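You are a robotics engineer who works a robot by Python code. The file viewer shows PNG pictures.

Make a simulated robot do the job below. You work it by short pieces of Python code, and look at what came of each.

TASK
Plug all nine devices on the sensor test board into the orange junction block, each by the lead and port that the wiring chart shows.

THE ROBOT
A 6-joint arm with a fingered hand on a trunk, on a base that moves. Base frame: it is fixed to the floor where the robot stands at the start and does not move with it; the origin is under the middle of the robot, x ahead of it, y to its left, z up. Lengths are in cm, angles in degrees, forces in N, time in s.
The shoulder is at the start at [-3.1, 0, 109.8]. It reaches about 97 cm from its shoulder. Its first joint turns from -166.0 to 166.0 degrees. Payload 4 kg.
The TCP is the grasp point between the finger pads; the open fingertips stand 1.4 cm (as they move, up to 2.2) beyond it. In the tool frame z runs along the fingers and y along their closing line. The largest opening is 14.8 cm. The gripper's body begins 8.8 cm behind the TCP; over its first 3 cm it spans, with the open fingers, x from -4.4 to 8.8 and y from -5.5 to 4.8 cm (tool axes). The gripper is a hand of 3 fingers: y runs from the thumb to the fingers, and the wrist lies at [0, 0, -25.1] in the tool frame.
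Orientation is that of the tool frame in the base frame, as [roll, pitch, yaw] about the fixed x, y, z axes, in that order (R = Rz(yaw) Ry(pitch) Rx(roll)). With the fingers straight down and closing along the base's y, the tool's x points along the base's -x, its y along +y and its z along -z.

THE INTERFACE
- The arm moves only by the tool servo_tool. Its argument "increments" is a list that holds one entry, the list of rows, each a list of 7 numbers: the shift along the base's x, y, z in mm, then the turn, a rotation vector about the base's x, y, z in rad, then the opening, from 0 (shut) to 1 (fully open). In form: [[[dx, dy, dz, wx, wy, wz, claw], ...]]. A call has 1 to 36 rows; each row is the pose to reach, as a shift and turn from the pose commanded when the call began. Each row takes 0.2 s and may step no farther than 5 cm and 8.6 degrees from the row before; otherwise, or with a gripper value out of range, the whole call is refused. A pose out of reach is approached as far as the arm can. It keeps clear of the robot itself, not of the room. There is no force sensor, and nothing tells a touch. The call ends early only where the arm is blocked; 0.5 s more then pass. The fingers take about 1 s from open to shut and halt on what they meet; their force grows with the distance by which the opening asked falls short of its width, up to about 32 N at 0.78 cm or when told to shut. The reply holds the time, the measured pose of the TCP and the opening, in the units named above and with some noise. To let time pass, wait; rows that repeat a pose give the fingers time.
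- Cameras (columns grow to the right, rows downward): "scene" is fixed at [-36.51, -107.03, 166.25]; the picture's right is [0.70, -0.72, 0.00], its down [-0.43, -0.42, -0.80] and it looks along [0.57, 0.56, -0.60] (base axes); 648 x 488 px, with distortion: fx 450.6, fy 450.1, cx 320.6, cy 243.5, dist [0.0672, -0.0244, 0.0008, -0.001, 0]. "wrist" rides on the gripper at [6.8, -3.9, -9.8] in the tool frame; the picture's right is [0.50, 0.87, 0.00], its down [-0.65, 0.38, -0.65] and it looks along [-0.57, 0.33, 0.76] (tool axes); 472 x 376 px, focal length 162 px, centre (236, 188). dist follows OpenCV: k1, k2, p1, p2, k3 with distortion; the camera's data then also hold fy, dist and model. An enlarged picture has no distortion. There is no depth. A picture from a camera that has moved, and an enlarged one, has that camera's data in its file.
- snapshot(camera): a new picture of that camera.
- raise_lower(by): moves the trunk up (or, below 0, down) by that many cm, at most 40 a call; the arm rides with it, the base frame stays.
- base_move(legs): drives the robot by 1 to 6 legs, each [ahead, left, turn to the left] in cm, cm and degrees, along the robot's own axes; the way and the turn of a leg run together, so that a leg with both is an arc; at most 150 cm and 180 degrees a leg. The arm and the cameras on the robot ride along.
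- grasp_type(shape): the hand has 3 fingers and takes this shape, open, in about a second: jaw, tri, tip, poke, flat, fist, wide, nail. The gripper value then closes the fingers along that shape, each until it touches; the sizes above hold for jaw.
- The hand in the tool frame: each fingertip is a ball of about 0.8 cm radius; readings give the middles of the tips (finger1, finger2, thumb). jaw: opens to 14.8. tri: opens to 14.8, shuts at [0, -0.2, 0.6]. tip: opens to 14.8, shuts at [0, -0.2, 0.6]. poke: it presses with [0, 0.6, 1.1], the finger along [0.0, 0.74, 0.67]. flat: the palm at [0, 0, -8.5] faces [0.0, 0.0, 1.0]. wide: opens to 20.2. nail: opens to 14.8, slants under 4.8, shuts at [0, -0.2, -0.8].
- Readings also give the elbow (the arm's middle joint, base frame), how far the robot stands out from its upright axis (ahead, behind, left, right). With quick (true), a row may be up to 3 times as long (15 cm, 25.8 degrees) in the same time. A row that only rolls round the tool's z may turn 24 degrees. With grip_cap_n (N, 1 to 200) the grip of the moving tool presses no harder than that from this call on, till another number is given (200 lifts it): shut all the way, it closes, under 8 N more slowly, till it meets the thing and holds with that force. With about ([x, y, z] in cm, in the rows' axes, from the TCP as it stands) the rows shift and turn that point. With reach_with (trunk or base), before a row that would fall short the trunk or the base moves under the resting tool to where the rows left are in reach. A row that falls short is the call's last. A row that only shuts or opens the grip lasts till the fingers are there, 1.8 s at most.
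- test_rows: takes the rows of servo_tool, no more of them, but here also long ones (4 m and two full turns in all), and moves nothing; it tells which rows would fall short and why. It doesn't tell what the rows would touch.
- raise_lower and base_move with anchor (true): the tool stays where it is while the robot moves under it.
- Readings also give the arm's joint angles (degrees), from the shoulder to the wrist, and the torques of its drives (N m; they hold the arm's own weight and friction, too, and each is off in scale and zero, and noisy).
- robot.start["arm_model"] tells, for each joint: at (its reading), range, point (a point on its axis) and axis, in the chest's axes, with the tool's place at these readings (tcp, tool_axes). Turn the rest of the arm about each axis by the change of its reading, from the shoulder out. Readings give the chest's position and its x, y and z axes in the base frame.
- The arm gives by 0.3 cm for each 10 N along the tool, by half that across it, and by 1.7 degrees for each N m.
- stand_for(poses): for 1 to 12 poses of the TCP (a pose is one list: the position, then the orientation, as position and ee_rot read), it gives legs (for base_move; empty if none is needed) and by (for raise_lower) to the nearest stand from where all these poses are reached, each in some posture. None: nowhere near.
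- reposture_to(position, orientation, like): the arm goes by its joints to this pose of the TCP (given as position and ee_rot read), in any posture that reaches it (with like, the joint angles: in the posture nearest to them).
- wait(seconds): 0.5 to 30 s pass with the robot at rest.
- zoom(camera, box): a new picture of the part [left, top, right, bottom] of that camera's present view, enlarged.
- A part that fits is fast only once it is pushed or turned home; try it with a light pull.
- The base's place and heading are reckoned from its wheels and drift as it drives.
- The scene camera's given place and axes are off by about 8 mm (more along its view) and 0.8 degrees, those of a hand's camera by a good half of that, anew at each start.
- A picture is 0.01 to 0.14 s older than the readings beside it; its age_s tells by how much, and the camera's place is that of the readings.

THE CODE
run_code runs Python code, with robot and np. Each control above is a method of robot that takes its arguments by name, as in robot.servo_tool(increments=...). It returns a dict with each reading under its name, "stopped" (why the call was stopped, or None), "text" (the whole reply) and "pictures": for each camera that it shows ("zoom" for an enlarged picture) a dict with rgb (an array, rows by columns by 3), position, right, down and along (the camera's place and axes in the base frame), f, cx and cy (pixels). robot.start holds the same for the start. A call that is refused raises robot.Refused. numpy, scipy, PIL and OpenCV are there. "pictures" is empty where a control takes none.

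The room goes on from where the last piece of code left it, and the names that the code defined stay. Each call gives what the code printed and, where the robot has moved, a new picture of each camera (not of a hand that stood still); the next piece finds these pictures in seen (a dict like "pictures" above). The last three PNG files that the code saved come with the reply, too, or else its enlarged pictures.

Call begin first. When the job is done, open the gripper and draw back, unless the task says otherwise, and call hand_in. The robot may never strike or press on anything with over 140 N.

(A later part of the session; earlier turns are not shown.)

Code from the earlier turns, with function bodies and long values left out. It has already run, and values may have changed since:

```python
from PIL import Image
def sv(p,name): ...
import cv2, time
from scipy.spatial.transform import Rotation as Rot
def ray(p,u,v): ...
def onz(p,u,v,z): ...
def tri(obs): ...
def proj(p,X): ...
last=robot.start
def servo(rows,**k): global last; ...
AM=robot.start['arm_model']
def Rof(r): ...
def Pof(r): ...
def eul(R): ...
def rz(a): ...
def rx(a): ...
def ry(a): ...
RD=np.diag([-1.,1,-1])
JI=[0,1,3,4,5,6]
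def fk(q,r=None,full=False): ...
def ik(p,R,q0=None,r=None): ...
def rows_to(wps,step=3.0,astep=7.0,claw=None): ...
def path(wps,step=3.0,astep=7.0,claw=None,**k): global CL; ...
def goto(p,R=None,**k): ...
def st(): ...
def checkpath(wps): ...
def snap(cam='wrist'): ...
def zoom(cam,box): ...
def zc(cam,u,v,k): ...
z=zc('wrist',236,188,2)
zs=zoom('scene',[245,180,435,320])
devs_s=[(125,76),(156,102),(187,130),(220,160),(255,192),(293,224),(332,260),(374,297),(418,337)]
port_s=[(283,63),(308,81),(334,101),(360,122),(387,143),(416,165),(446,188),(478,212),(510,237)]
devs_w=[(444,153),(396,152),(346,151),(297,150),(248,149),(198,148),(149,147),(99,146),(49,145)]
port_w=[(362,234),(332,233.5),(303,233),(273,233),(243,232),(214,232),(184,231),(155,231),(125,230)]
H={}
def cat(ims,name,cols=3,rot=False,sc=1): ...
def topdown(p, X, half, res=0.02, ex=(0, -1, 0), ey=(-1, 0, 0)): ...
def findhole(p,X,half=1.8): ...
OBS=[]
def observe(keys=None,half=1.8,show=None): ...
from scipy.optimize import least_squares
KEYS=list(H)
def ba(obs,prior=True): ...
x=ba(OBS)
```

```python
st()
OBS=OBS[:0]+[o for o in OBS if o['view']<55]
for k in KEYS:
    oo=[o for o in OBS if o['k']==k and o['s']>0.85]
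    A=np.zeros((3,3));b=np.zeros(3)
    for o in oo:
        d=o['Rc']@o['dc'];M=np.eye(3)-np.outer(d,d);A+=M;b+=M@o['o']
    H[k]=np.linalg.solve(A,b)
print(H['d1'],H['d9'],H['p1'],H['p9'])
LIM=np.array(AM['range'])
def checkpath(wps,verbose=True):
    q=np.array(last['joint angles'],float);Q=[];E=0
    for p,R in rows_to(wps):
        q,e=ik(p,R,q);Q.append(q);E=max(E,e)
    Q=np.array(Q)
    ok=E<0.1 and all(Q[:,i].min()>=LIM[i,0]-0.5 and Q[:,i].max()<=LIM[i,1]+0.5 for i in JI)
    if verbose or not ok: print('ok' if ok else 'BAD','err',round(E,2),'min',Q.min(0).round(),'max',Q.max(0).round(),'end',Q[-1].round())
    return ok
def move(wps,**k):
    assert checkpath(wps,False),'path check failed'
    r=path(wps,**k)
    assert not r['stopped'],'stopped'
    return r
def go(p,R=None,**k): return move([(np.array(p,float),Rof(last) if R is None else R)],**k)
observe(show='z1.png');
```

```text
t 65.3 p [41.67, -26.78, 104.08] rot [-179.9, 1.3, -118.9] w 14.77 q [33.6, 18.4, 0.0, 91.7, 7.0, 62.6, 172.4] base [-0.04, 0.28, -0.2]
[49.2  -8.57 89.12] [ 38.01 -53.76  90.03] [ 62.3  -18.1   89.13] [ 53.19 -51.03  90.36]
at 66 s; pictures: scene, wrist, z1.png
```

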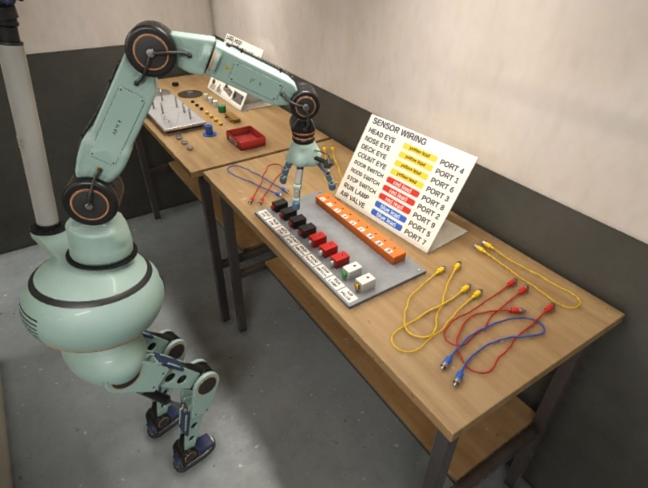

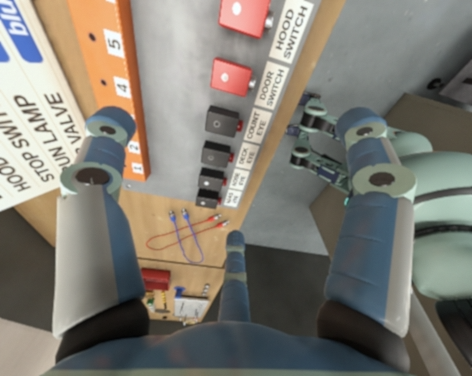

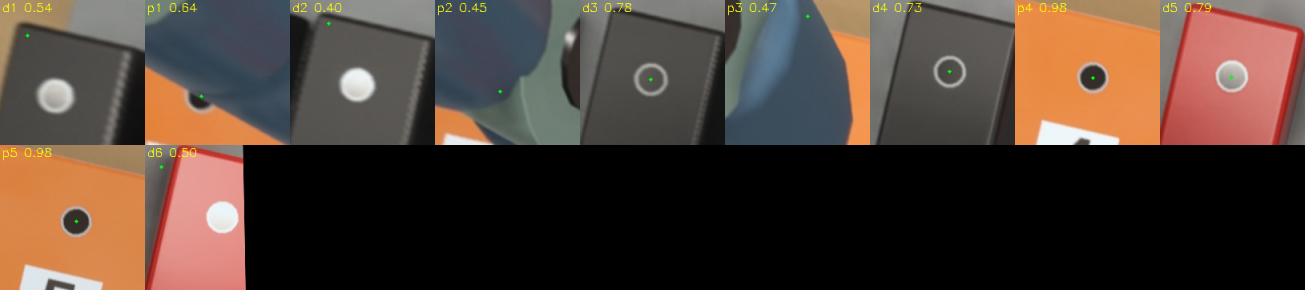

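```python
_fh0=findhole
def findhole(p,X,half=1.8):
    im,P=topdown(p,X,half);g=cv2.GaussianBlur(im.astype(np.float32),(0,0),1.0)
    gx=cv2.Sobel(g,-1,1,0);gy=cv2.Sobel(g,-1,0,1)
    a=(gx*gx-gy*gy).sum(2);b=(2*gx*gy).sum(2);m=np.sqrt(a*a+b*b)+1e-6
    w=np.minimum(np.sqrt(m),120)/120/m*np.minimum(1,m/900);a*=w;b*=w
    n=30;yy,xx=np.mgrid[-n:n+1,-n:n+1]*0.02;rr=np.hypot(xx,yy);th=np.arctan2(yy,xx)
    K=np.exp(-((rr-0.35)/0.07)**2);K/=K.sum()
    sc=cv2.filter2D(a,-1,(K*np.cos(2*th)).astype(np.float32))+cv2.filter2D(b,-1,(K*np.sin(2*th)).astype(np.float32))
    sc[:20]=sc[-20:]=0;sc[:,:20]=sc[:,-20:]=0
    i,j=np.unravel_index(sc.argmax(),sc.shape)
    im=im.copy();cv2.circle(im,(int(j),int(i)),2,(0,255,0),-1)
    return P[i,j],float(sc[i,j])+0.3,im
OBS=[o for o in OBS if o['view']<55]
observe()
go((42,-38,104),rz(150)@RD);observe(show='z1.png')
go((44,-30,104),rz(240)@RD);observe(show='z2.png')
go((42,-33,102),rz(-13.5)@ry(-25)@rz(331)@RD);observe(show='z3.png')
go((48,-36,99),rz(-13.5)@ry(-15)@rx(25)@rz(331)@RD);observe()
go((50,-26,99),rz(-13.5)@ry(-15)@rx(-25)@rz(331)@RD);observe()
go((40,-26,110),rz(-13.5)@rz(370)@RD);observe()
x=ba(OBS)
for i,k in enumerate(KEYS): print(k,x[7+3*i:10+3*i])
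```

```text
49.4 18 mean [0.01 0.03 0.01] rms 0.035
51.6 16 mean [-0.05 -0.04 -0.  ] rms 0.069
54.3 11 mean [ 0.06 -0.04  0.02] rms 0.084
66.3 8 mean [-0.    0.02  0.01] rms 0.038
69.8 8 mean [-0.03 -0.04  0.01] rms 0.06
73.3 14 mean [ 0.03  0.04 -0.04] rms 0.094
76.6 18 mean [-0.04 -0.01 -0.06] rms 0.084
78.5 14 mean [-0.01  0.02 -0.  ] rms 0.037
81.0 17 mean [-0.   -0.02  0.03] rms 0.05
83.6 15 mean [0.02 0.05 0.03] rms 0.078
rot [-0.27  0.11 -0.58] t [ 0.01 -0.34  0.33] f -0.000694192750018921
d1 [48.19 -9.24 89.89]
p1 [ 60.85 -18.2   89.93]
d2 [ 46.95 -14.78  89.89]
p2 [ 59.88 -22.3   89.97]
d3 [ 45.69 -20.34  89.91]
p3 [ 58.98 -26.39  89.96]
d4 [ 44.44 -25.89  89.93]
p4 [ 57.99 -30.47  90.01]
d5 [ 43.21 -31.45  89.93]
p5 [ 57.09 -34.56  90.01]
d6 [ 41.95 -36.99  89.93]
p6 [ 56.21 -38.66  89.98]
d7 [ 40.69 -42.55  89.96]
p7 [ 55.3  -42.75  90.  ]
d8 [ 39.47 -48.11  89.92]
p8 [ 54.4  -46.87  89.97]
d9 [ 38.23 -53.69  89.92]
p9 [ 53.45 -50.95  90.  ]
at 84 s; pictures: scene, wrist, z1.png, z2.png, z3.png
```

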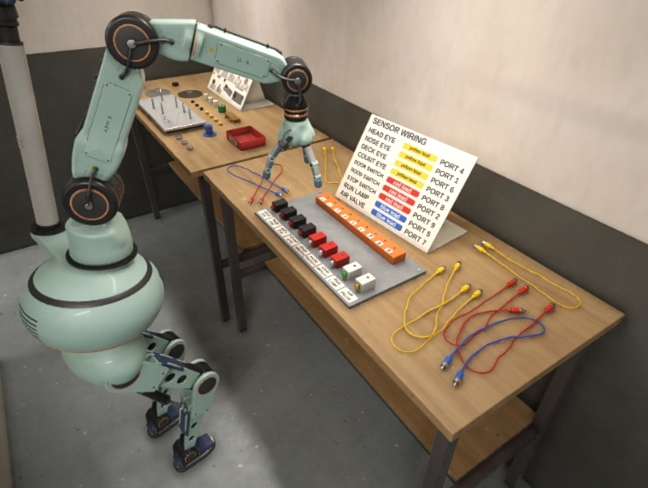

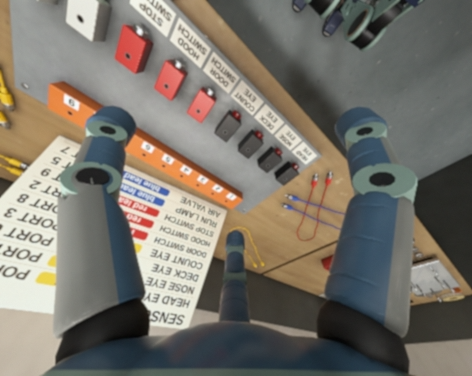

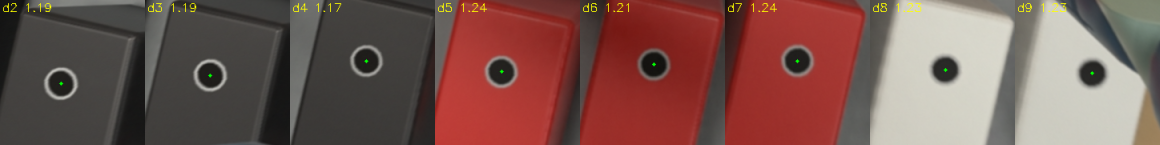

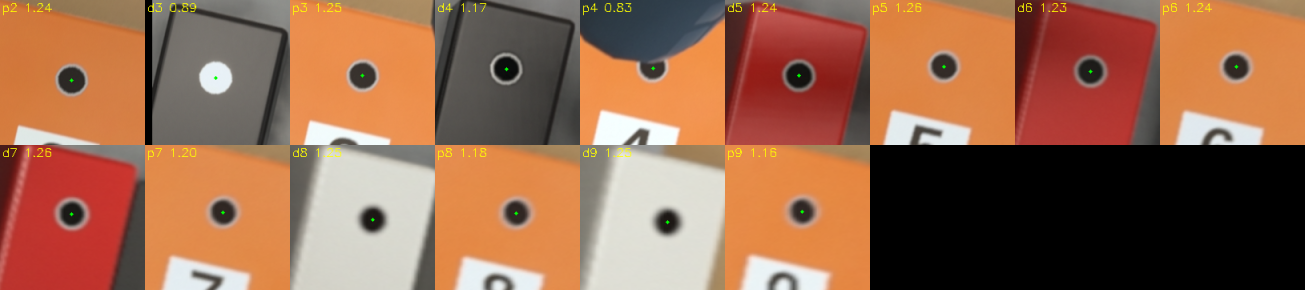

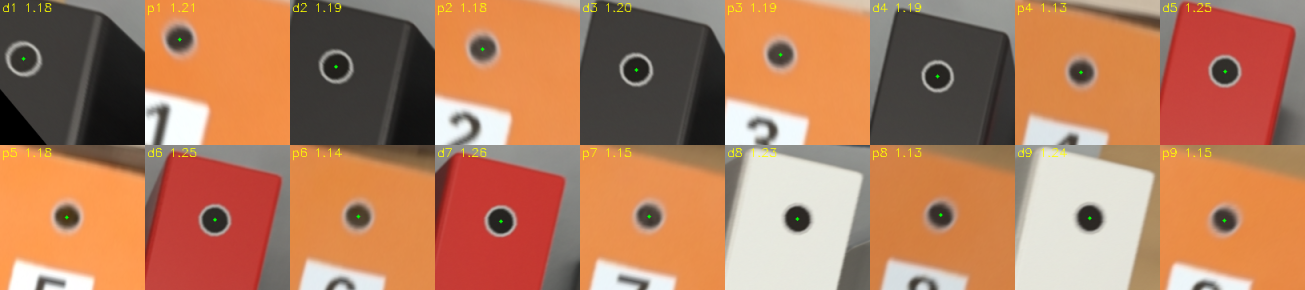

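```python
HE=x[:7].copy()
for i,k in enumerate(KEYS): H[k]=x[7+3*i:10+3*i].copy()
for pre in 'dp':
    A=np.array([H[pre+str(i+1)] for i in range(9)]);c=np.polyfit(np.arange(9),A,1)
    for i in range(9): H[pre+str(i+1)]=np.r_[(c[0]*i+c[1])[:2],89.95]
    print(c,np.degrees(np.arctan2(c[0][1],c[0][0])))
SE=np.zeros(6)
def fixcam(p,cam):
    p=dict(p);e=HE if cam=='wrist' else SE
    Rc=np.array([p['right'],p['down'],p['along']]).T
    p['raw']=(np.array(p['position']),Rc)
    p['position']=p['position']+Rc@e[3:6];R2=Rc@Rot.from_rotvec(e[:3]).as_matrix()
    p['right'],p['down'],p['along']=R2.T;p['cam']=cam
    return p
def snap(cam='wrist'): return fixcam(robot.snapshot(camera=cam)['pictures'][cam],cam)
def zoom(cam,box): return fixcam(robot.zoom(camera=cam,box=[float(b) for b in box])['pictures']['zoom'],cam)
def look(cam,X,k=6,base=None):
    base=base or snap(cam);u,v=proj(base,X);return zc(cam,u,v,k)
so=[(H['d%d'%(i+1)],devs_s[i]) for i in range(9)]+[(H['p%d'%(i+1)],port_s[i]) for i in range(9)]
zs_raw=zs
def fres(e):
    global SE
    SE=e;p=fixcam(zs_raw,'scene')
    return np.r_[np.array([proj(p,X)-uv for X,uv in so]).ravel(),e[:3]/0.014*0.5,e[3:]/0.8*0.5]
s=least_squares(fres,np.zeros(6));SE=s.x;print(np.degrees(SE[:3]),SE[3:],fres(SE).round(1))
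go((45,0,105),rz(-13.5)@rz(331)@RD)
wA=snap();zA=zc('wrist',236,150,2.5);
go((47,12,98),rz(-13.5)@rz(331)@RD)
wB=snap();zB=zc('wrist',236,150,2.5)
cat([zA,zB],'z1.png',sc=1.5)
```

```text
[[-1.25 -5.55  0.01]
 [48.19 -9.23 89.9 ]] -102.6421602123444
[[ -0.92  -4.09   0.01]
 [ 60.81 -18.2   89.96]] -102.66505113061785
[ 0.67  0.53 -0.55] [ 0.41 -0.86  0.93] [ 0.5 -0.2 -0.7  0.4 -0.2  0.4  0.1  0.   0.2 -0.7 -0.5  0.5 -0.  -0.3 -0.   0.1  0.7 -0.1  0.6 -0.4  0.1  0.5 -0.5  0.2 -0.  -0.4  0.5 -0.2  0.2 -0.   0.1
  0.  -0.8  0.1 -0.2  0.2  0.4  0.3 -0.3  0.3 -0.5  0.6]
at 87 s; pictures: scene, wrist, z1.png
```

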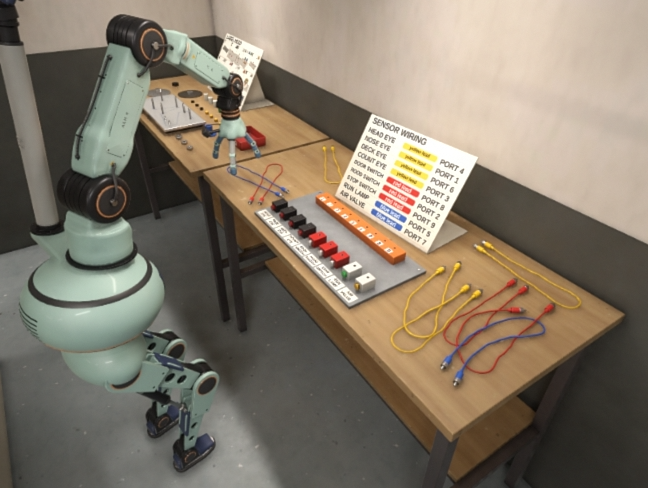

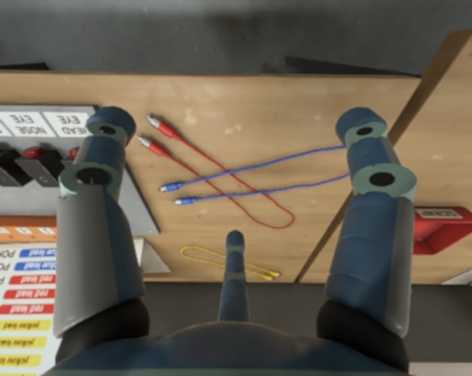

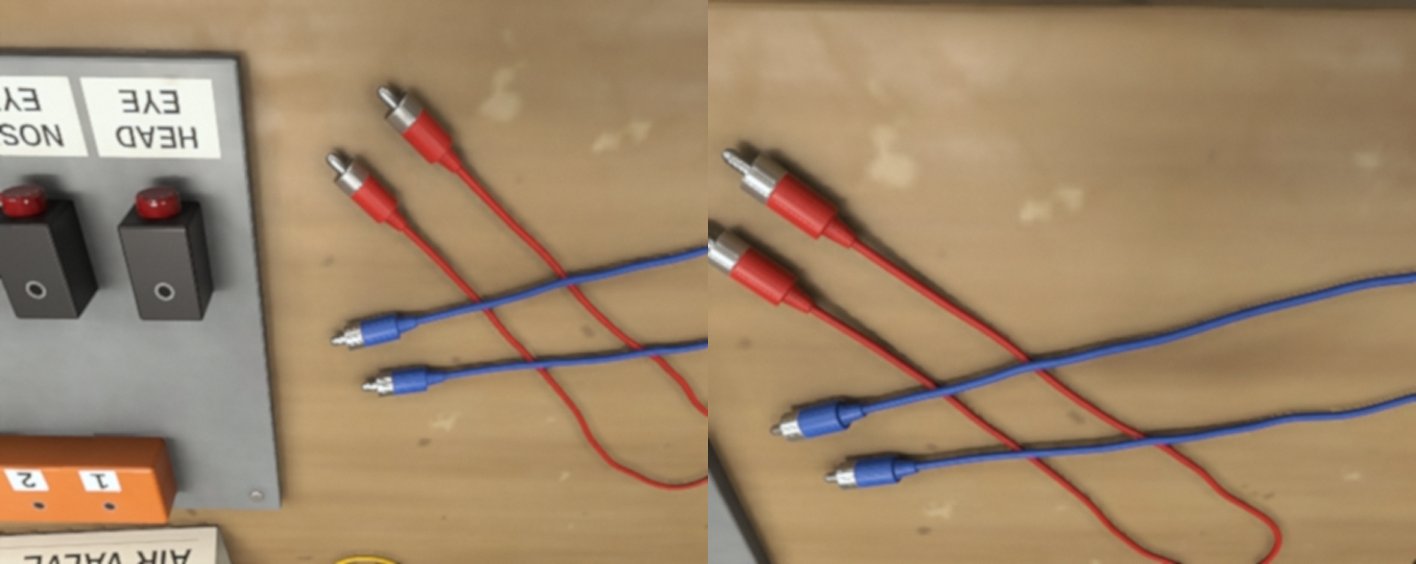

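```python
def a_(u,v): return (zA,u/1.5,v/1.5)
def b_(u,v): return (zB,(u-708)/1.5,v/1.5)
print(tri([a_(502,103),b_(893,166)]),tri([a_(604,145),b_(1034,211)]),tri([a_(588,331),b_(1076,418)]),tri([a_(329,260),b_(745,343)]))
print('tips',tri([a_(380,88),b_(724,151)]),tri([a_(332,343),b_(772,430)]))
def mapim(p,X,half,res,step=None):
    im,P=topdown(p,X,half,res);im=np.ascontiguousarray(im);n=im.shape[0];step=step or (1 if half<8 else 5 if half<35 else 10)
    for xx in np.arange(np.ceil((X[0]-half)/step)*step,X[0]+half,step):
        i=int(round((X[0]-xx)/res+n//2));cv2.line(im,(0,i),(8,i),(255,255,255),1);cv2.putText(im,'%g'%xx,(10,i+4),0,0.4,(255,255,255),1)
        for yy in np.arange(np.ceil((X[1]-half)/step)*step,X[1]+half,step):
            j=int(round((X[1]-yy)/res+n//2));cv2.circle(im,(j,i),1,(0,255,255),-1)
    for yy in np.arange(np.ceil((X[1]-half)/step)*step,X[1]+half,step):
        j=int(round((X[1]-yy)/res+n//2));cv2.putText(im,'%g'%yy,(j-10,12),0,0.4,(255,255,255),1)
    return im
go((48,6,94),rz(-13.5)@rz(331)@RD)
X=np.array([43.5,3.5,86.2]);zC=look('wrist',X,4);zS=look('scene',X,6)
cat([mapim(zC,X,5,0.015),mapim(zS,X,5,0.015)],'z1.png')
sv(zC,'z2.png')
```

```text
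(array([44.75,  6.58, 85.76]), [0.04, 0.04]) (array([47.38, 10.94, 85.59]), [0.08, 0.08]) (array([57.07, 10.56, 85.85]), [0.01, 0.01]) (array([50.15, -2.22, 85.91]), [0.0, 0.0])
tips (array([42.95,  1.64, 86.58]), [0.04, 0.04]) (array([54.42, -3.08, 86.6 ]), [0.08, 0.08])
at 88 s; pictures: scene, wrist, z1.png, z2.png
```

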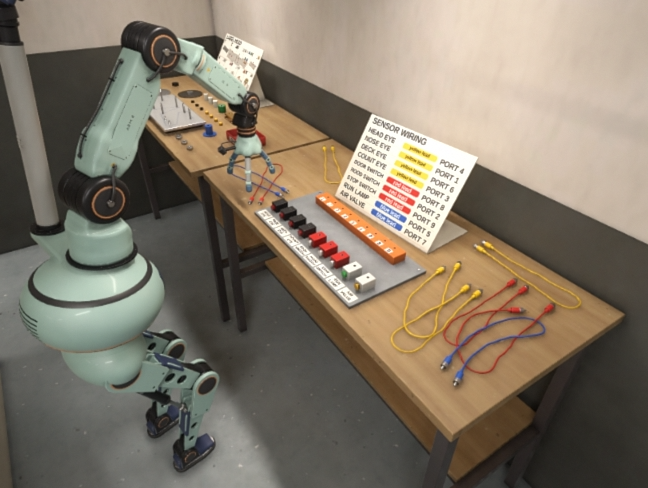

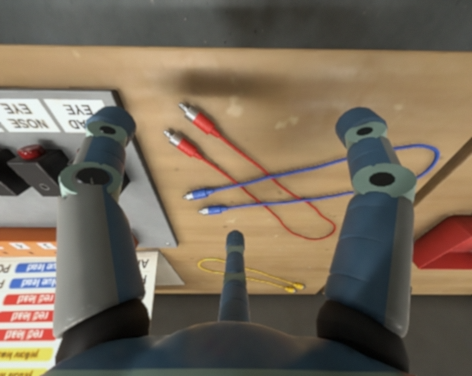

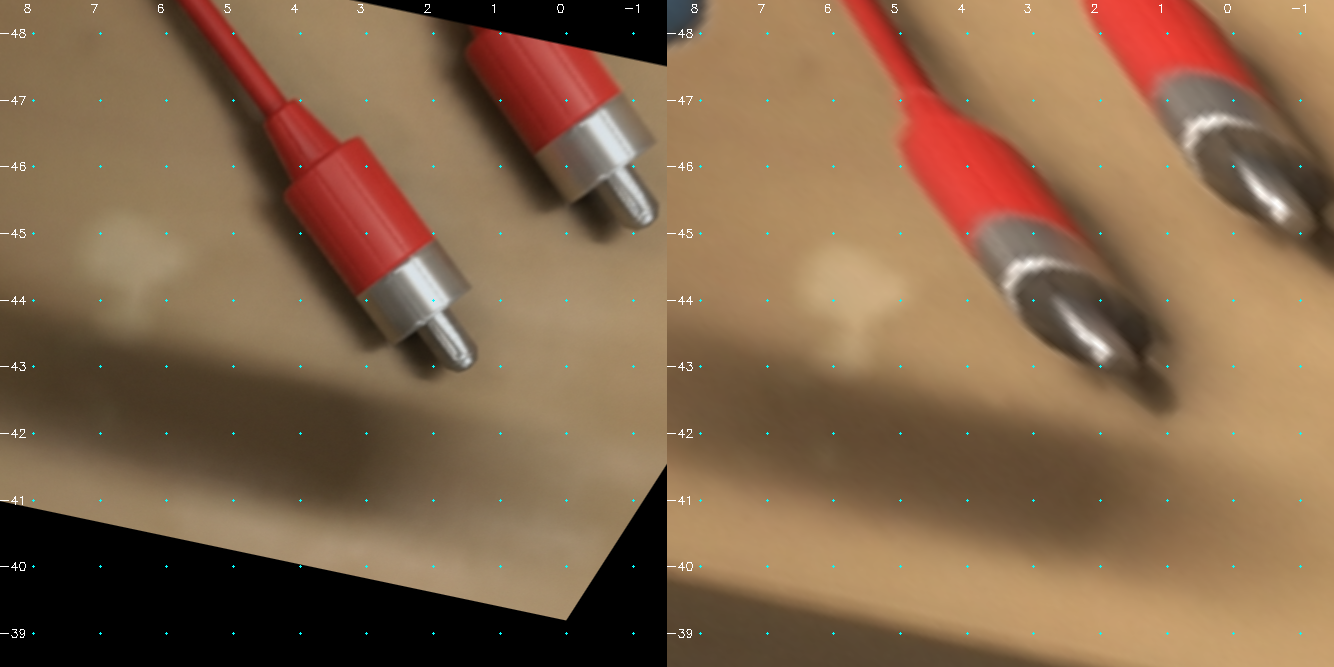

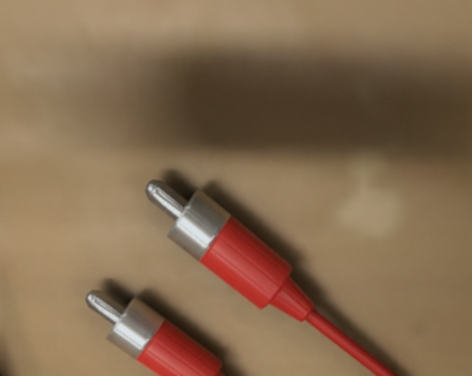

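```python
ZT=85.85;ZA=ZT+0.72
def scenemap(X,half,res,k=2.5):
    b=snap('scene');base,P=topdown(b,X,half,res);out=base.copy()
    cs=[proj(b,np.array(X)+[i*half,j*half,0]) for i in(-1,1) for j in (-1,1)];cs=np.array(cs)
    lo=np.maximum(cs.min(0),0);hi=np.minimum(cs.max(0),[648,488]);w,h=648/k*0.9,488/k*0.9
    nx=int(np.ceil((hi[0]-lo[0])/w));ny=int(np.ceil((hi[1]-lo[1])/h))
    for i in range(nx):
        for j in range(ny):
            zz=zc('scene',lo[0]+(i+.5)*(hi[0]-lo[0])/nx,lo[1]+(j+.5)*(hi[1]-lo[1])/ny,k)
            im,_=topdown(zz,X,half,res);m=dict(zz);m['rgb']=np.full_like(zz['rgb'],255);mk=topdown(m,X,half,res)[0][:,:,0]>=255
            out[mk]=im[mk]
    return grid(out,X,half,res)
def grid(im,X,half,res,step=None):
    im=np.ascontiguousarray(im);n=im.shape[0];step=step or (1 if half<8 else 5 if half<35 else 10)
    for xx in np.arange(np.ceil((X[0]-half)/step)*step,X[0]+half,step):
        i=int(round((X[0]-xx)/res+n//2));cv2.putText(im,'%g'%xx,(2,i+4),0,0.4,(255,255,255),1)
        for yy in np.arange(np.ceil((X[1]-half)/step)*step,X[1]+half,step):
            j=int(round((X[1]-yy)/res+n//2));cv2.circle(im,(j,i),1,(0,255,255),-1)
    for yy in np.arange(np.ceil((X[1]-half)/step)*step,X[1]+half,step):
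        j=int(round((X[1]-yy)/res+n//2));cv2.putText(im,'%g'%yy,(j-10,12),0,0.4,(255,255,255),1)
    return im
go((36,8,112),rz(-13.5)@rz(331)@RD,claw=0.2)
servo([[0,0,0,0,0,0,0.135]]*3);CL=0.135;print(last['fingertips'])
Image.fromarray(scenemap([55,-35,ZT+0.3],70,0.11)[230:1060]).save('z1.png')
zf=zc('wrist',200,190,3);cat([zf],'z2.png',sc=2)
```

```text
[[1.59, 0.92, 0.55], [-1.45, 0.86, 0.62], [-0.04, -1.83, 0.62]]
at 92 s; pictures: scene, wrist, z1.png, z2.png
```

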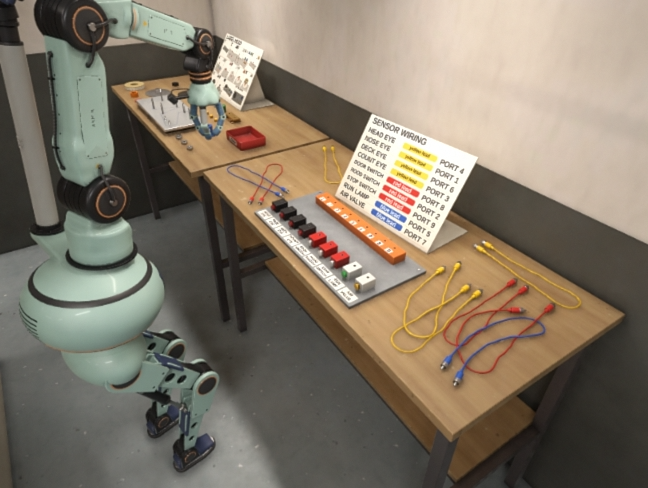

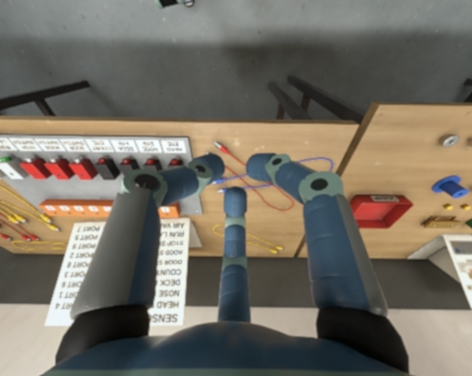

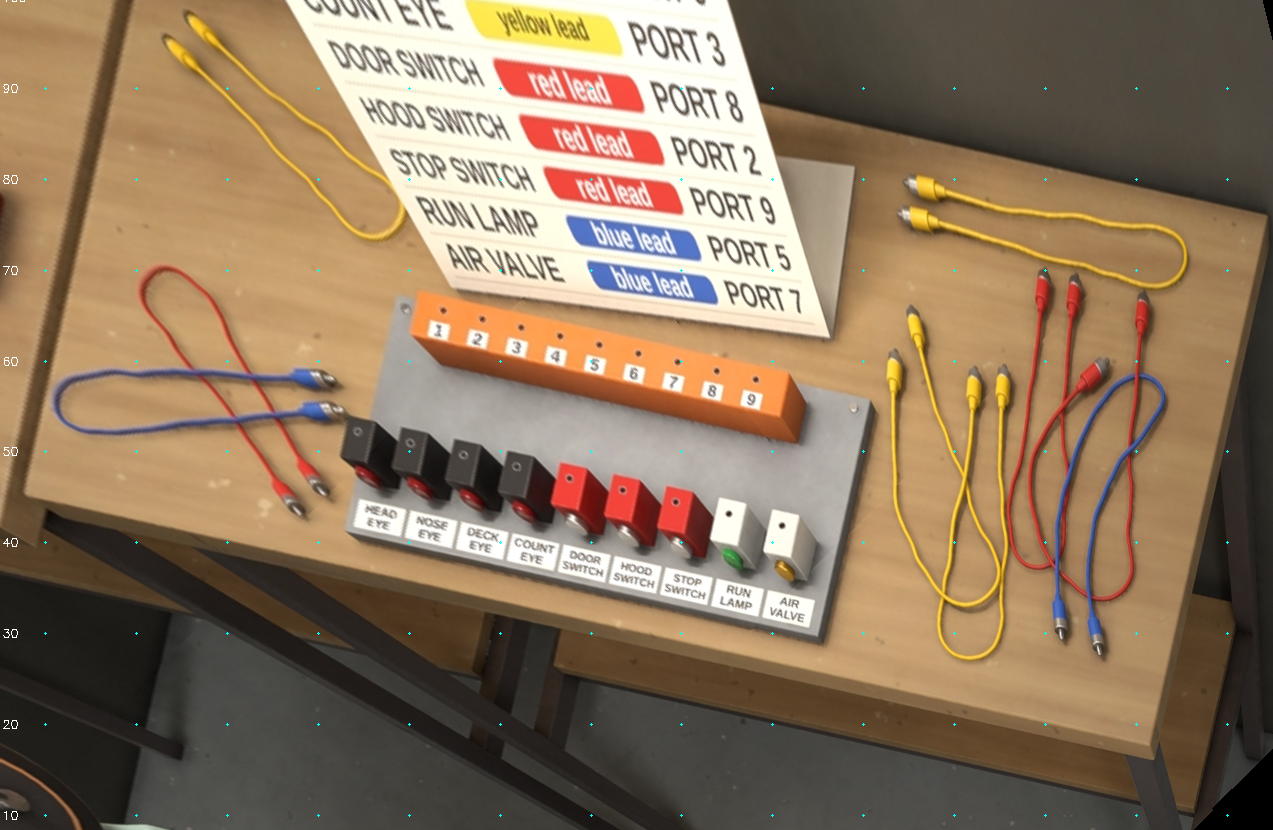

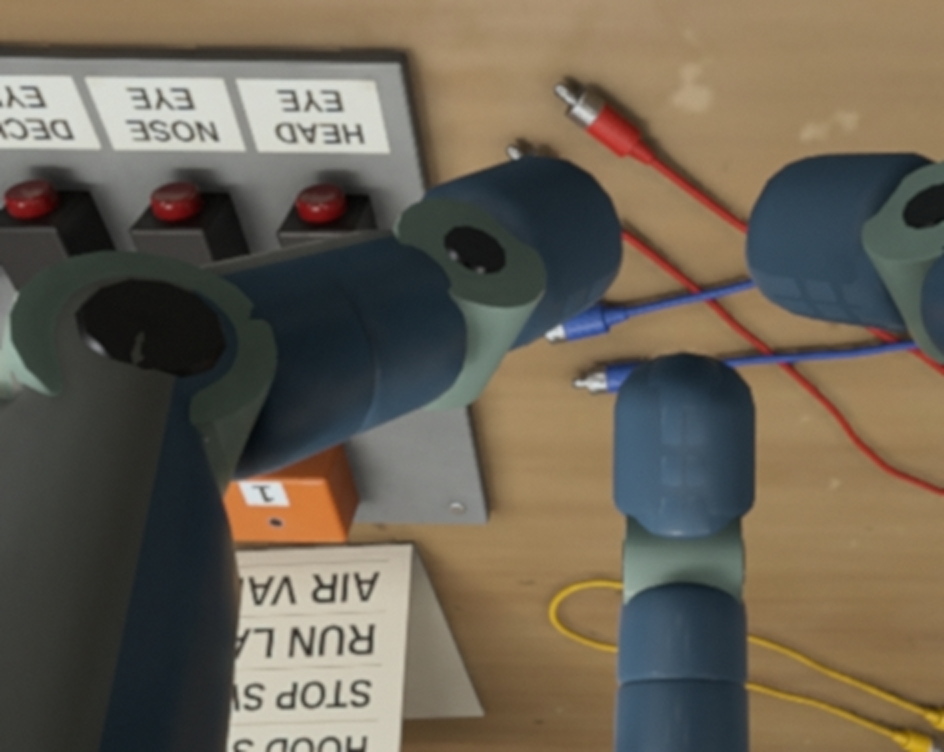

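```python
def intool(p,r=None):
    r=r or last;P,R=Pof(r),Rof(r);q=dict(p)
    q['position']=R.T@(p['position']-P)
    for k in('right','down','along'): q[k]=R.T@p[k]
    return q
def onplane(p,u,v,X,n):
    o,d=ray(p,u,v);n=np.array(n,float);return o+d*((np.array(X)-o)@n)/(d@n)
q=intool(zf);print(q['position'])
for nm,uv,xx in [('dip',(475,250),0.8),('dipedge',(400,225),0.8),('dipedge2',(545,280),0.8),('pip',(150,328),0.9),('tipend',(620,225),0),('tiplow',(545,157),0)]:
    print(nm,onplane(q,uv[0]/2,uv[1]/2,[xx,0,0],[1,0,0]))
print('width',(755-615)/2/q['f']*14.2)
zs=look('scene',Pof(last)+[0,0,4],6);sv(zs,'z2.png')
go((55,3,96),rz(-13.5)@rz(331)@RD,claw=1)
X=np.array([56,0,ZA]);zC=look('wrist',X,3.5)
cat([mapim(zC,X,6,0.015)],'z1.png')
```

```text
[ 7.06 -4.18 -9.3 ]
dip [ 0.8  -3.15 -0.71]
dipedge [ 0.8  -3.95 -0.86]
dipedge2 [ 0.8  -2.34 -0.68]
pip [ 0.9  -5.36 -3.53]
tipend [ 0.   -1.18  2.38]
tiplow [ 0.   -2.45  3.15]
width 2.047373841400618
at 94 s; pictures: scene, wrist, z2.png, z1.png
```

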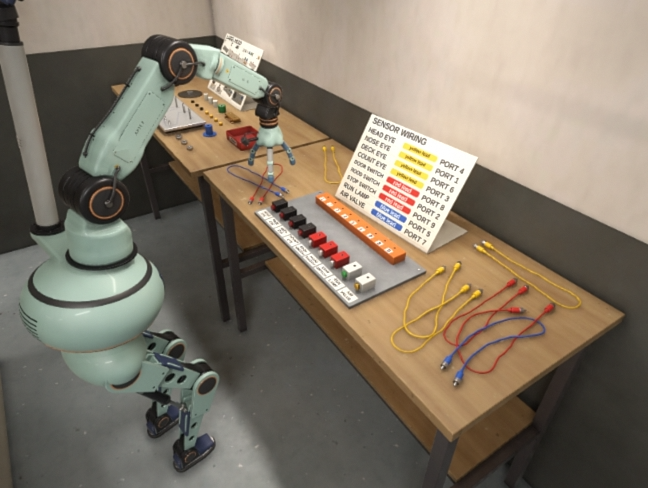

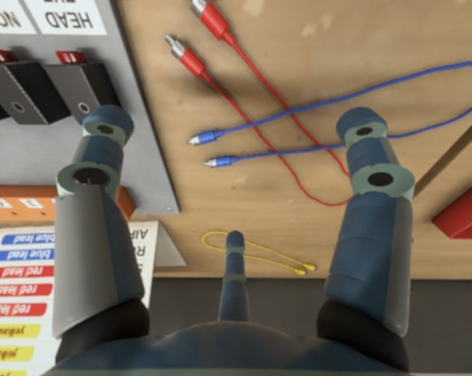

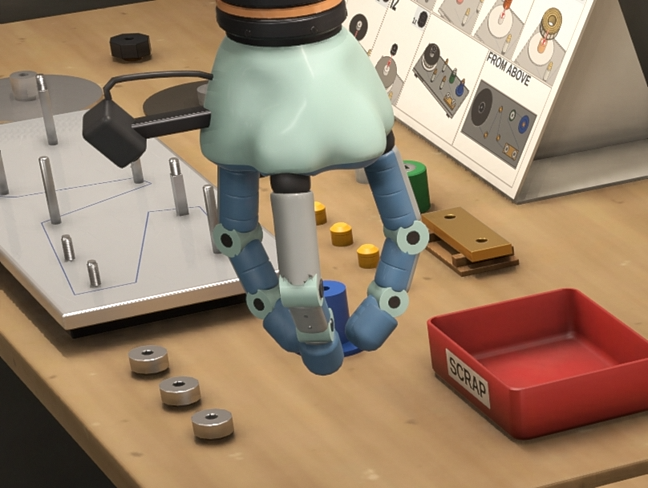

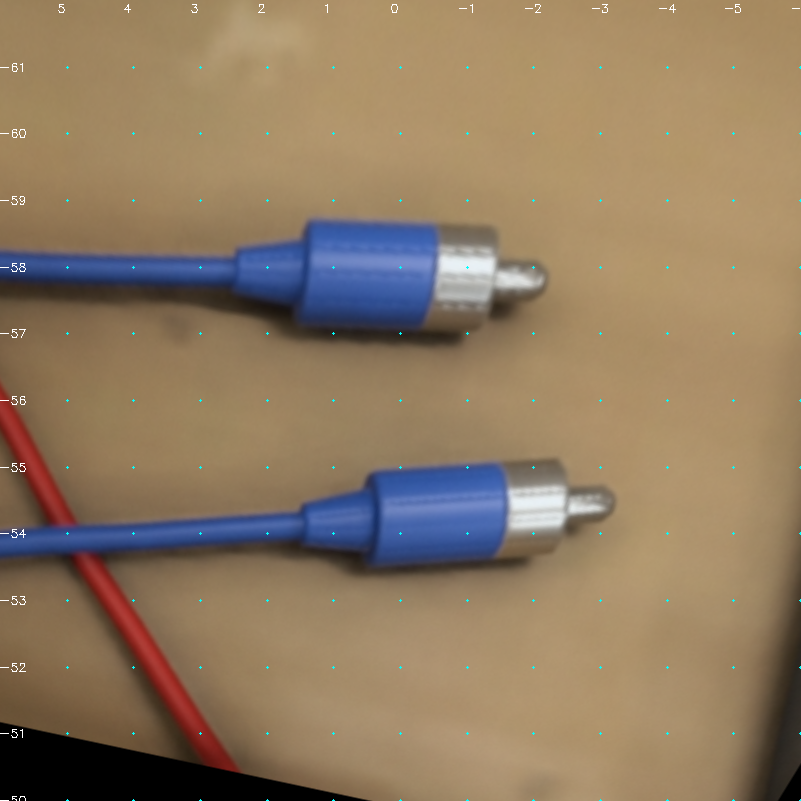

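```python
Z=np.array([0,0,1.])
def unit(v): v=np.array(v,float);return v/np.linalg.norm(v)
def iksols(p,R,r=None):
    r=r or last;out=[];c=np.array(r['chest position']);w=np.array(p)-25.1*R[:,2]-c
    j1=-np.degrees(np.arctan2(w[1],w[0]))+r['robot x, y, heading'][2]
    for q5,q6,q7 in [(0,70,0),(0,70,120),(0,70,-120),(70,70,0),(-70,70,0)]:
        q,e=ik(np.array(p,float),R,[j1,20,0,90,q5,q6,q7],r)
        if e>0.1: continue
        q=(q+180)%360-180
        if q[5]<0: q[5]=-q[5];q[4]+=180;q[6]+=180;q=(q+180)%360-180
        if all(LIM[i,0]<=q[i]<=LIM[i,1] for i in JI): return q
    return None
def jwps(p,R,n=None):
    q0=np.array(last['joint angles'],float);q1=iksols(p,R)
    assert q1 is not None,'no ik'
    n=n or int(max(1,np.abs(q1-q0).max()//25+1));p0=Pof(last)
    return [(p0+(np.array(p)-p0)*i/n,R if i==n else fk(q0+(q1-q0)*i/n)[1]) for i in range(1,n+1)]
def jgo(p,R,**k): return move(jwps(np.array(p,float),R),**k)
def settle(p,R,tol=0.04,n=3):
    for i in range(n):
        globals()['last']=robot.wait(seconds=0.5)
        if np.linalg.norm(Pof(last)-p)<tol and np.degrees(Rot.from_matrix(R@Rof(last).T).magnitude())<0.3: break
        go(p,R)
def grip(c,n=3,**k):
    global CL
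    CL=c;return servo([[0,0,0,0,0,0,c]]*n,**k)
def rel(d,n=None,**k):
    d=np.array(d,float);n=n or int(max(1,np.ceil(np.linalg.norm(d)/1.0)))
    return servo([list(d*10*i/n)+[0,0,0,CL] for i in range(1,n+1)],**k)
def Rvert(thumbdir):
    y=-unit(np.r_[thumbdir[:2],0]);z=-Z;return np.array([np.cross(y,z),y,z]).T
tip=np.array([57.82,-2.2,ZA]);t=unit([-0.15,-4.65,0])
R=Rvert(np.cross(Z,t));print(R)
c=tip-2.35*t;P=c+0.45*R[:,1];P[2]=ZT+1.5
jgo(P+[0,0,7],R,claw=0.26);go(P+[0,0,2.5],R);settle(P+[0,0,2.5],R)
a=zc('wrist',236,170,3);b=look('scene',c)
go(P,R,step=0.7);st();print(last['fingertips'],last['joint torques'])
cat([a,zc('wrist',236,170,3),b,look('scene',c)],'z1.png',cols=2)
```

```text
[[-0.03 -1.   -0.  ]
 [-1.    0.03 -0.  ]
 [ 0.   -0.   -1.  ]]
Traceback (most recent call last):
  File "code16", line 36, in <module>
    jgo(P+[0,0,7],R,claw=0.26);go(P+[0,0,2.5],R);settle(P+[0,0,2.5],R)
    ~~~^^^^^^^^^^^^^^^^^^^^^^^
  File "code16", line 19, in jgo
    def jgo(p,R,**k): return move(jwps(np.array(p,float),R),**k)
                                  ~~~~^^^^^^^^^^^^^^^^^^^^^
  File "code16", line 16, in jwps
    assert q1 is not None,'no ik'
           ^^^^^^^^^^^^^^
AssertionError: no ik
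at 94 s; pictures: none, as the robot has not moved
```

```python
st()
for s_ in [(0,70,0),(0,70,120),(0,70,-120)]:
    print(ik(P+[0,0,7],R,[0,20,0,90,*s_]))
```

```text
t 94.2 p [54.89, 2.75, 95.89] rot [179.9, -0.1, 137.5] w 14.77 q [-2.8, 30.8, 0.0, 82.6, -0.4, 57.7, -44.5] base [-0.05, 0.28, -0.2]
(array([  -0.16,   35.43,    0.  ,   76.44,   -0.03,   59.23, -177.98]), np.float64(0.0009322699724722501))
(array([ -0.16,  35.43,   0.  ,  76.44,  -0.03,  59.23, 182.02]), np.float64(0.0009659607598073529))
(array([  -0.16,   35.43,    0.  ,   76.46,   -0.04,   59.21, -177.97]), np.float64(0.006239522255775429))
at 94 s; pictures: none, as the robot has not moved
```

```python
FA={'th':0,'f1':120,'f2':-120}   # turn about tool z that takes the thumb to that finger
def sym(R,f): return R@rz(-FA[f])
R0=Rvert(np.cross(Z,t));R=sym(R0,'f1');print(R@np.array([.866,.5,0]),iksols(P,R))
jgo(P+[0,0,7],R,claw=0.26);go(P+[0,0,2.5],R);settle(P+[0,0,2.5],R)
a=zc('wrist',236,170,3);b=look('scene',c)
go(P,R,step=0.7);st();print(last['fingertips'],last['joint torques'])
cat([a,zc('wrist',236,170,3),b,look('scene',c)],'z1.png',cols=2)
```

```text
[ 1.   -0.03  0.  ] [-0.15 40.99  0.   78.55 -0.03 51.56 62.02]
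t 103.8 p [57.43, 0.27, 87.66] rot [-179.8, 0.1, 27.8] w 3.74 q [-0.2, 40.9, 0.0, 78.5, -0.1, 51.8, 62.5] base [-0.04, 0.28, -0.2]
[[2.4, 1.31, 0.48], [-2.3, 1.39, 0.53], [-0.05, -2.64, 0.63]] [-0.84, -23.33, 0.43, -4.0, -0.15, -0.1, 0.14]
at 104 s; pictures: scene, wrist, z1.png
```

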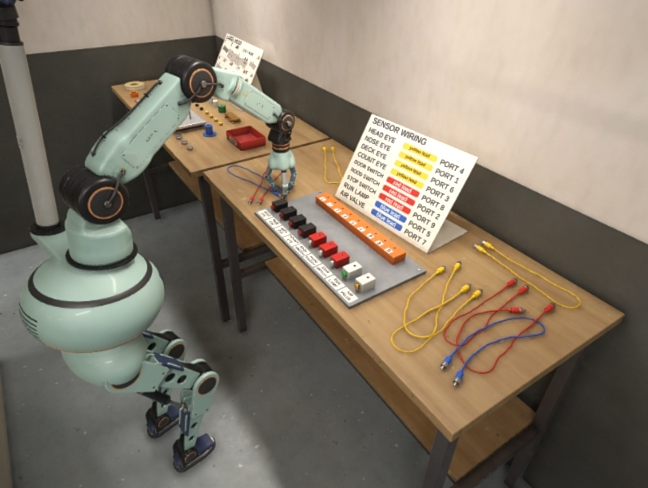

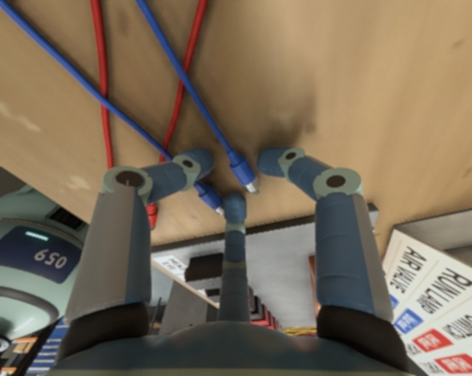

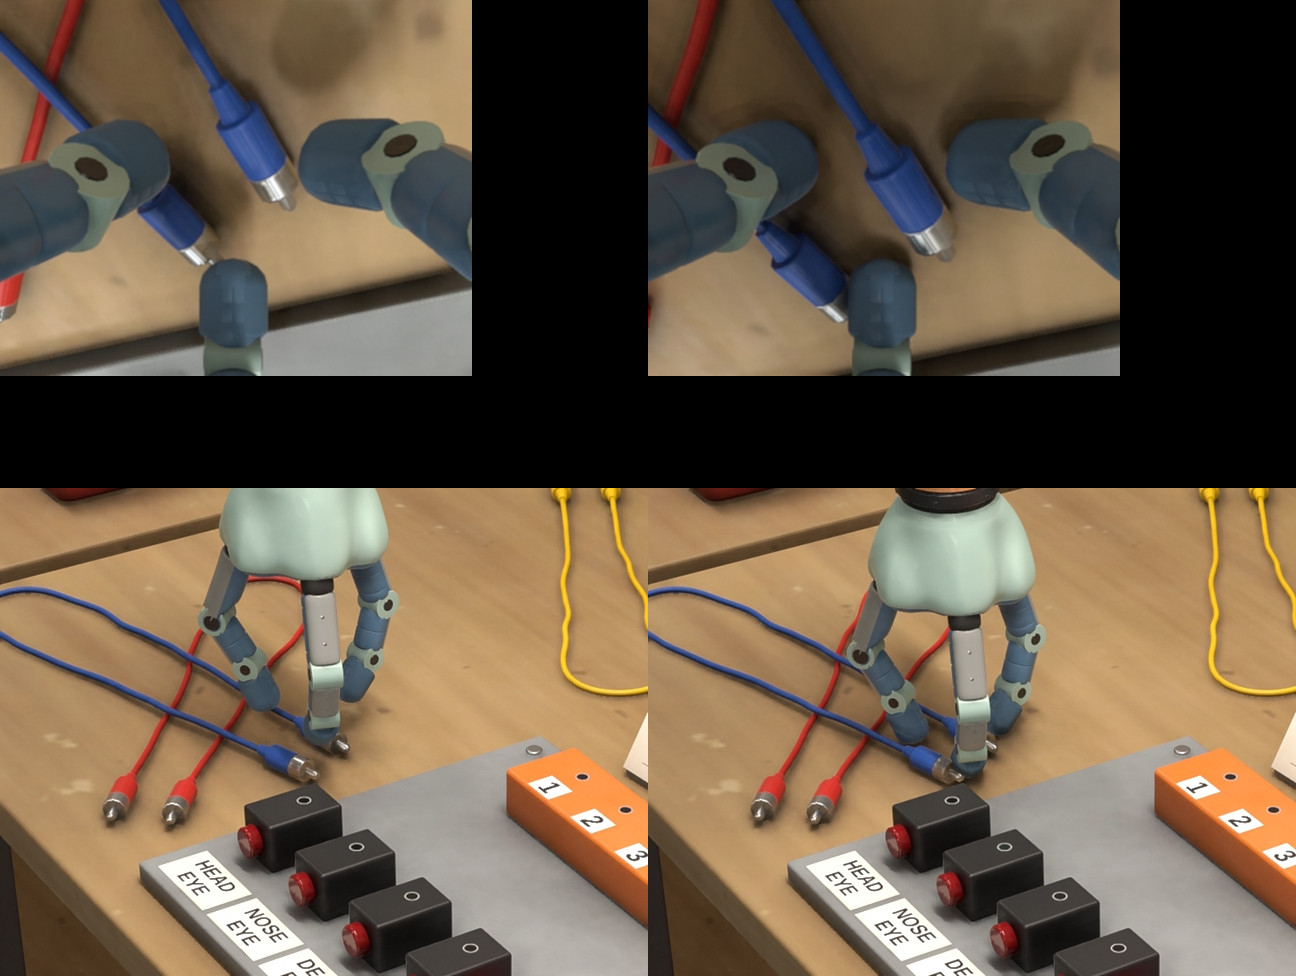

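```python
def rest(s=0.5):
    global last
    last=robot.wait(seconds=s);return last
def stf():
    print('p',last['position'],'rot',last['ee_rot'],'w',last['grip_width'],'tips',last['fingertips'],'tq',last['joint torques'])
rest();stf()
rest();stf()
grip(0,n=2,grip_cap_n=6);stf();rest();stf()
a=zc('wrist',236,170,3);b=look('scene',c)
rel([0,0,3]);rest();stf()
cat([a,zc('wrist',236,170,3),b,look('scene',c)],'z1.png',cols=2)
```

```text
p [57.42, 0.29, 87.65] rot [-179.8, 0.1, 27.8] w 3.79 tips [[2.4, 1.31, 0.48], [-2.3, 1.39, 0.53], [-0.05, -2.64, 0.63]] tq [-0.36, -23.1, 0.53, -4.73, -0.04, -0.08, 0.09]
p [57.42, 0.29, 87.65] rot [-179.8, 0.1, 27.8] w 3.79 tips [[2.4, 1.31, 0.48], [-2.42, 1.43, 0.59], [-0.05, -2.64, 0.63]] tq [0.12, -23.39, 0.75, -4.44, -0.13, -0.08, 0.08]
p [57.41, 0.31, 87.7] rot [-179.7, 0.1, 27.8] w 1.46 tips [[1.58, 0.98, 0.66], [-1.48, 0.89, 0.58], [0.03, -1.53, 0.71]] tq [0.15, -22.52, 0.42, -4.53, -0.34, -0.13, 0.05]
p [57.42, 0.29, 87.65] rot [-179.7, 0.1, 27.8] w 1.33 tips [[1.65, 1.01, 0.61], [-0.93, 0.48, 0.49], [0.02, -1.28, 0.64]] tq [0.29, -23.02, 0.29, -4.63, -0.3, -0.08, 0.22]
p [57.43, 0.16, 90.59] rot [-179.8, 0.1, 27.8] w 1.3 tips [[1.56, 0.97, 0.62], [-0.83, 0.22, 0.46], [-0.04, -1.06, 0.34]] tq [-0.37, -23.07, 0.85, -5.13, -0.11, -0.08, 0.11]
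at 108 s; pictures: scene, wrist, z1.png
```

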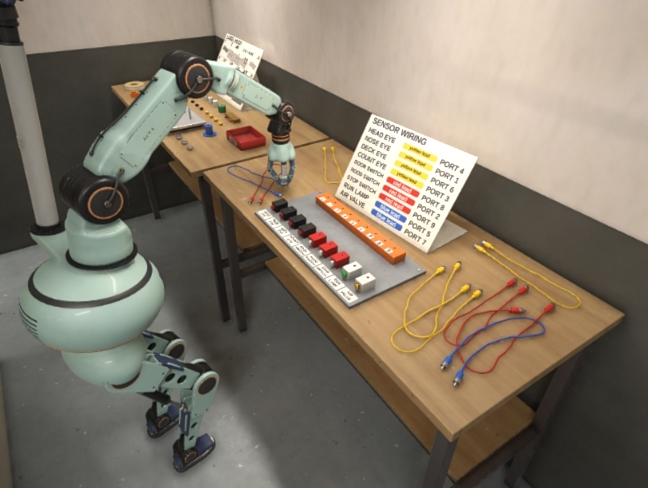

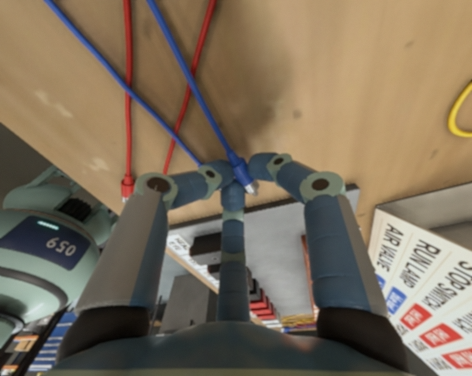

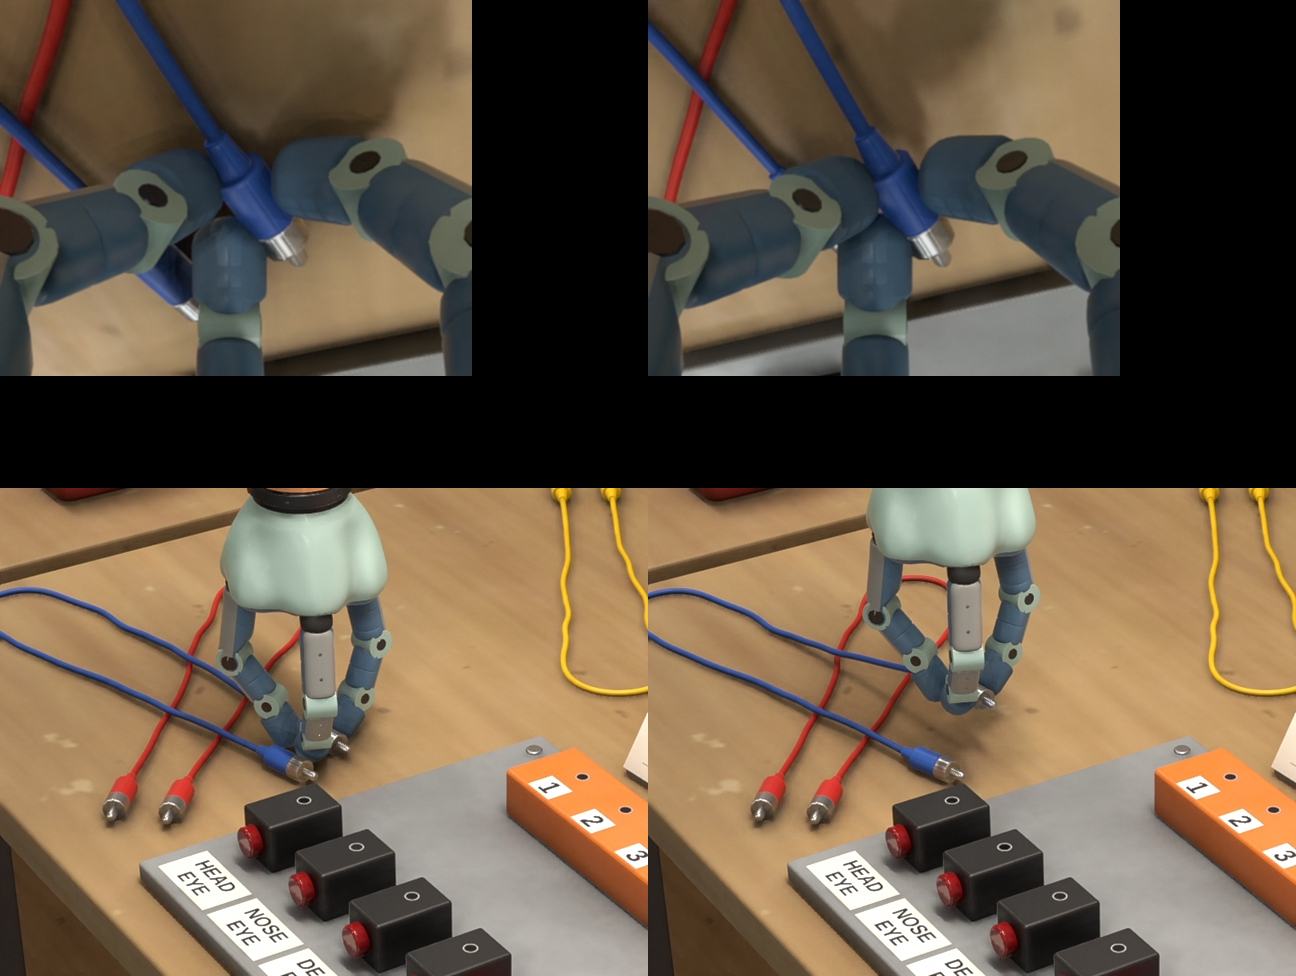

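```python
go([64,3,90.5],R);rest();stf()
for d in (-1,-1,0.5,0.5,-0.5,-0.5,-0.3,-0.3):
    rel([0,0,d]);p1=Pof(last);rest();print(d,p1,last['position'],last['joint torques'][1],last['joint torques'][3])
grip(0.25,n=4);stf()
go(Pof(last)+[0,0,7],R);rest()
X=np.array([64,2.5,ZA]);zC=look('wrist',X,3.5)
cat([mapim(zC,X,5,0.015)],'z1.png')
```

```text
p [64.1, 3.04, 90.25] rot [179.5, 0.0, 28.3] w 1.28 tips [[1.56, 0.97, 0.62], [-0.83, 0.22, 0.46], [-0.04, -1.06, 0.34]] tq [-0.04, -26.63, 0.59, -5.14, -0.08, -0.18, 0.09]
-1 [64.02  3.13 89.33] [64.01, 3.13, 89.33] -26.23 -5.63
-1 [63.93  3.07 88.34] [63.93, 3.07, 88.33] -26.47 -5.63
0.5 [63.82  3.01 88.91] [63.83, 3.01, 88.9] -26.21 -5.69
0.5 [63.88  3.15 89.34] [63.89, 3.14, 89.34] -26.04 -5.55
-0.5 [64.    3.1  88.77] [63.99, 3.1, 88.75] -26.37 -5.57
-0.5 [63.97  3.15 88.41] [63.97, 3.15, 88.4] -26.46 -5.62
-0.3 [63.94  3.2  88.22] [63.93, 3.19, 88.22] -26.31 -5.59
-0.3 [63.96  3.08 87.88] [63.95, 3.08, 87.89] -26.37 -5.45
p [63.95, 3.09, 87.89] rot [179.5, -0.1, 28.3] w 3.6 tips [[2.27, 1.28, 0.62], [-2.38, 1.31, 0.61], [0.0, -2.64, 0.61]] tq [0.14, -25.72, 0.51, -5.41, -0.18, -0.13, 0.12]
at 121 s; pictures: scene, wrist, z1.png
```

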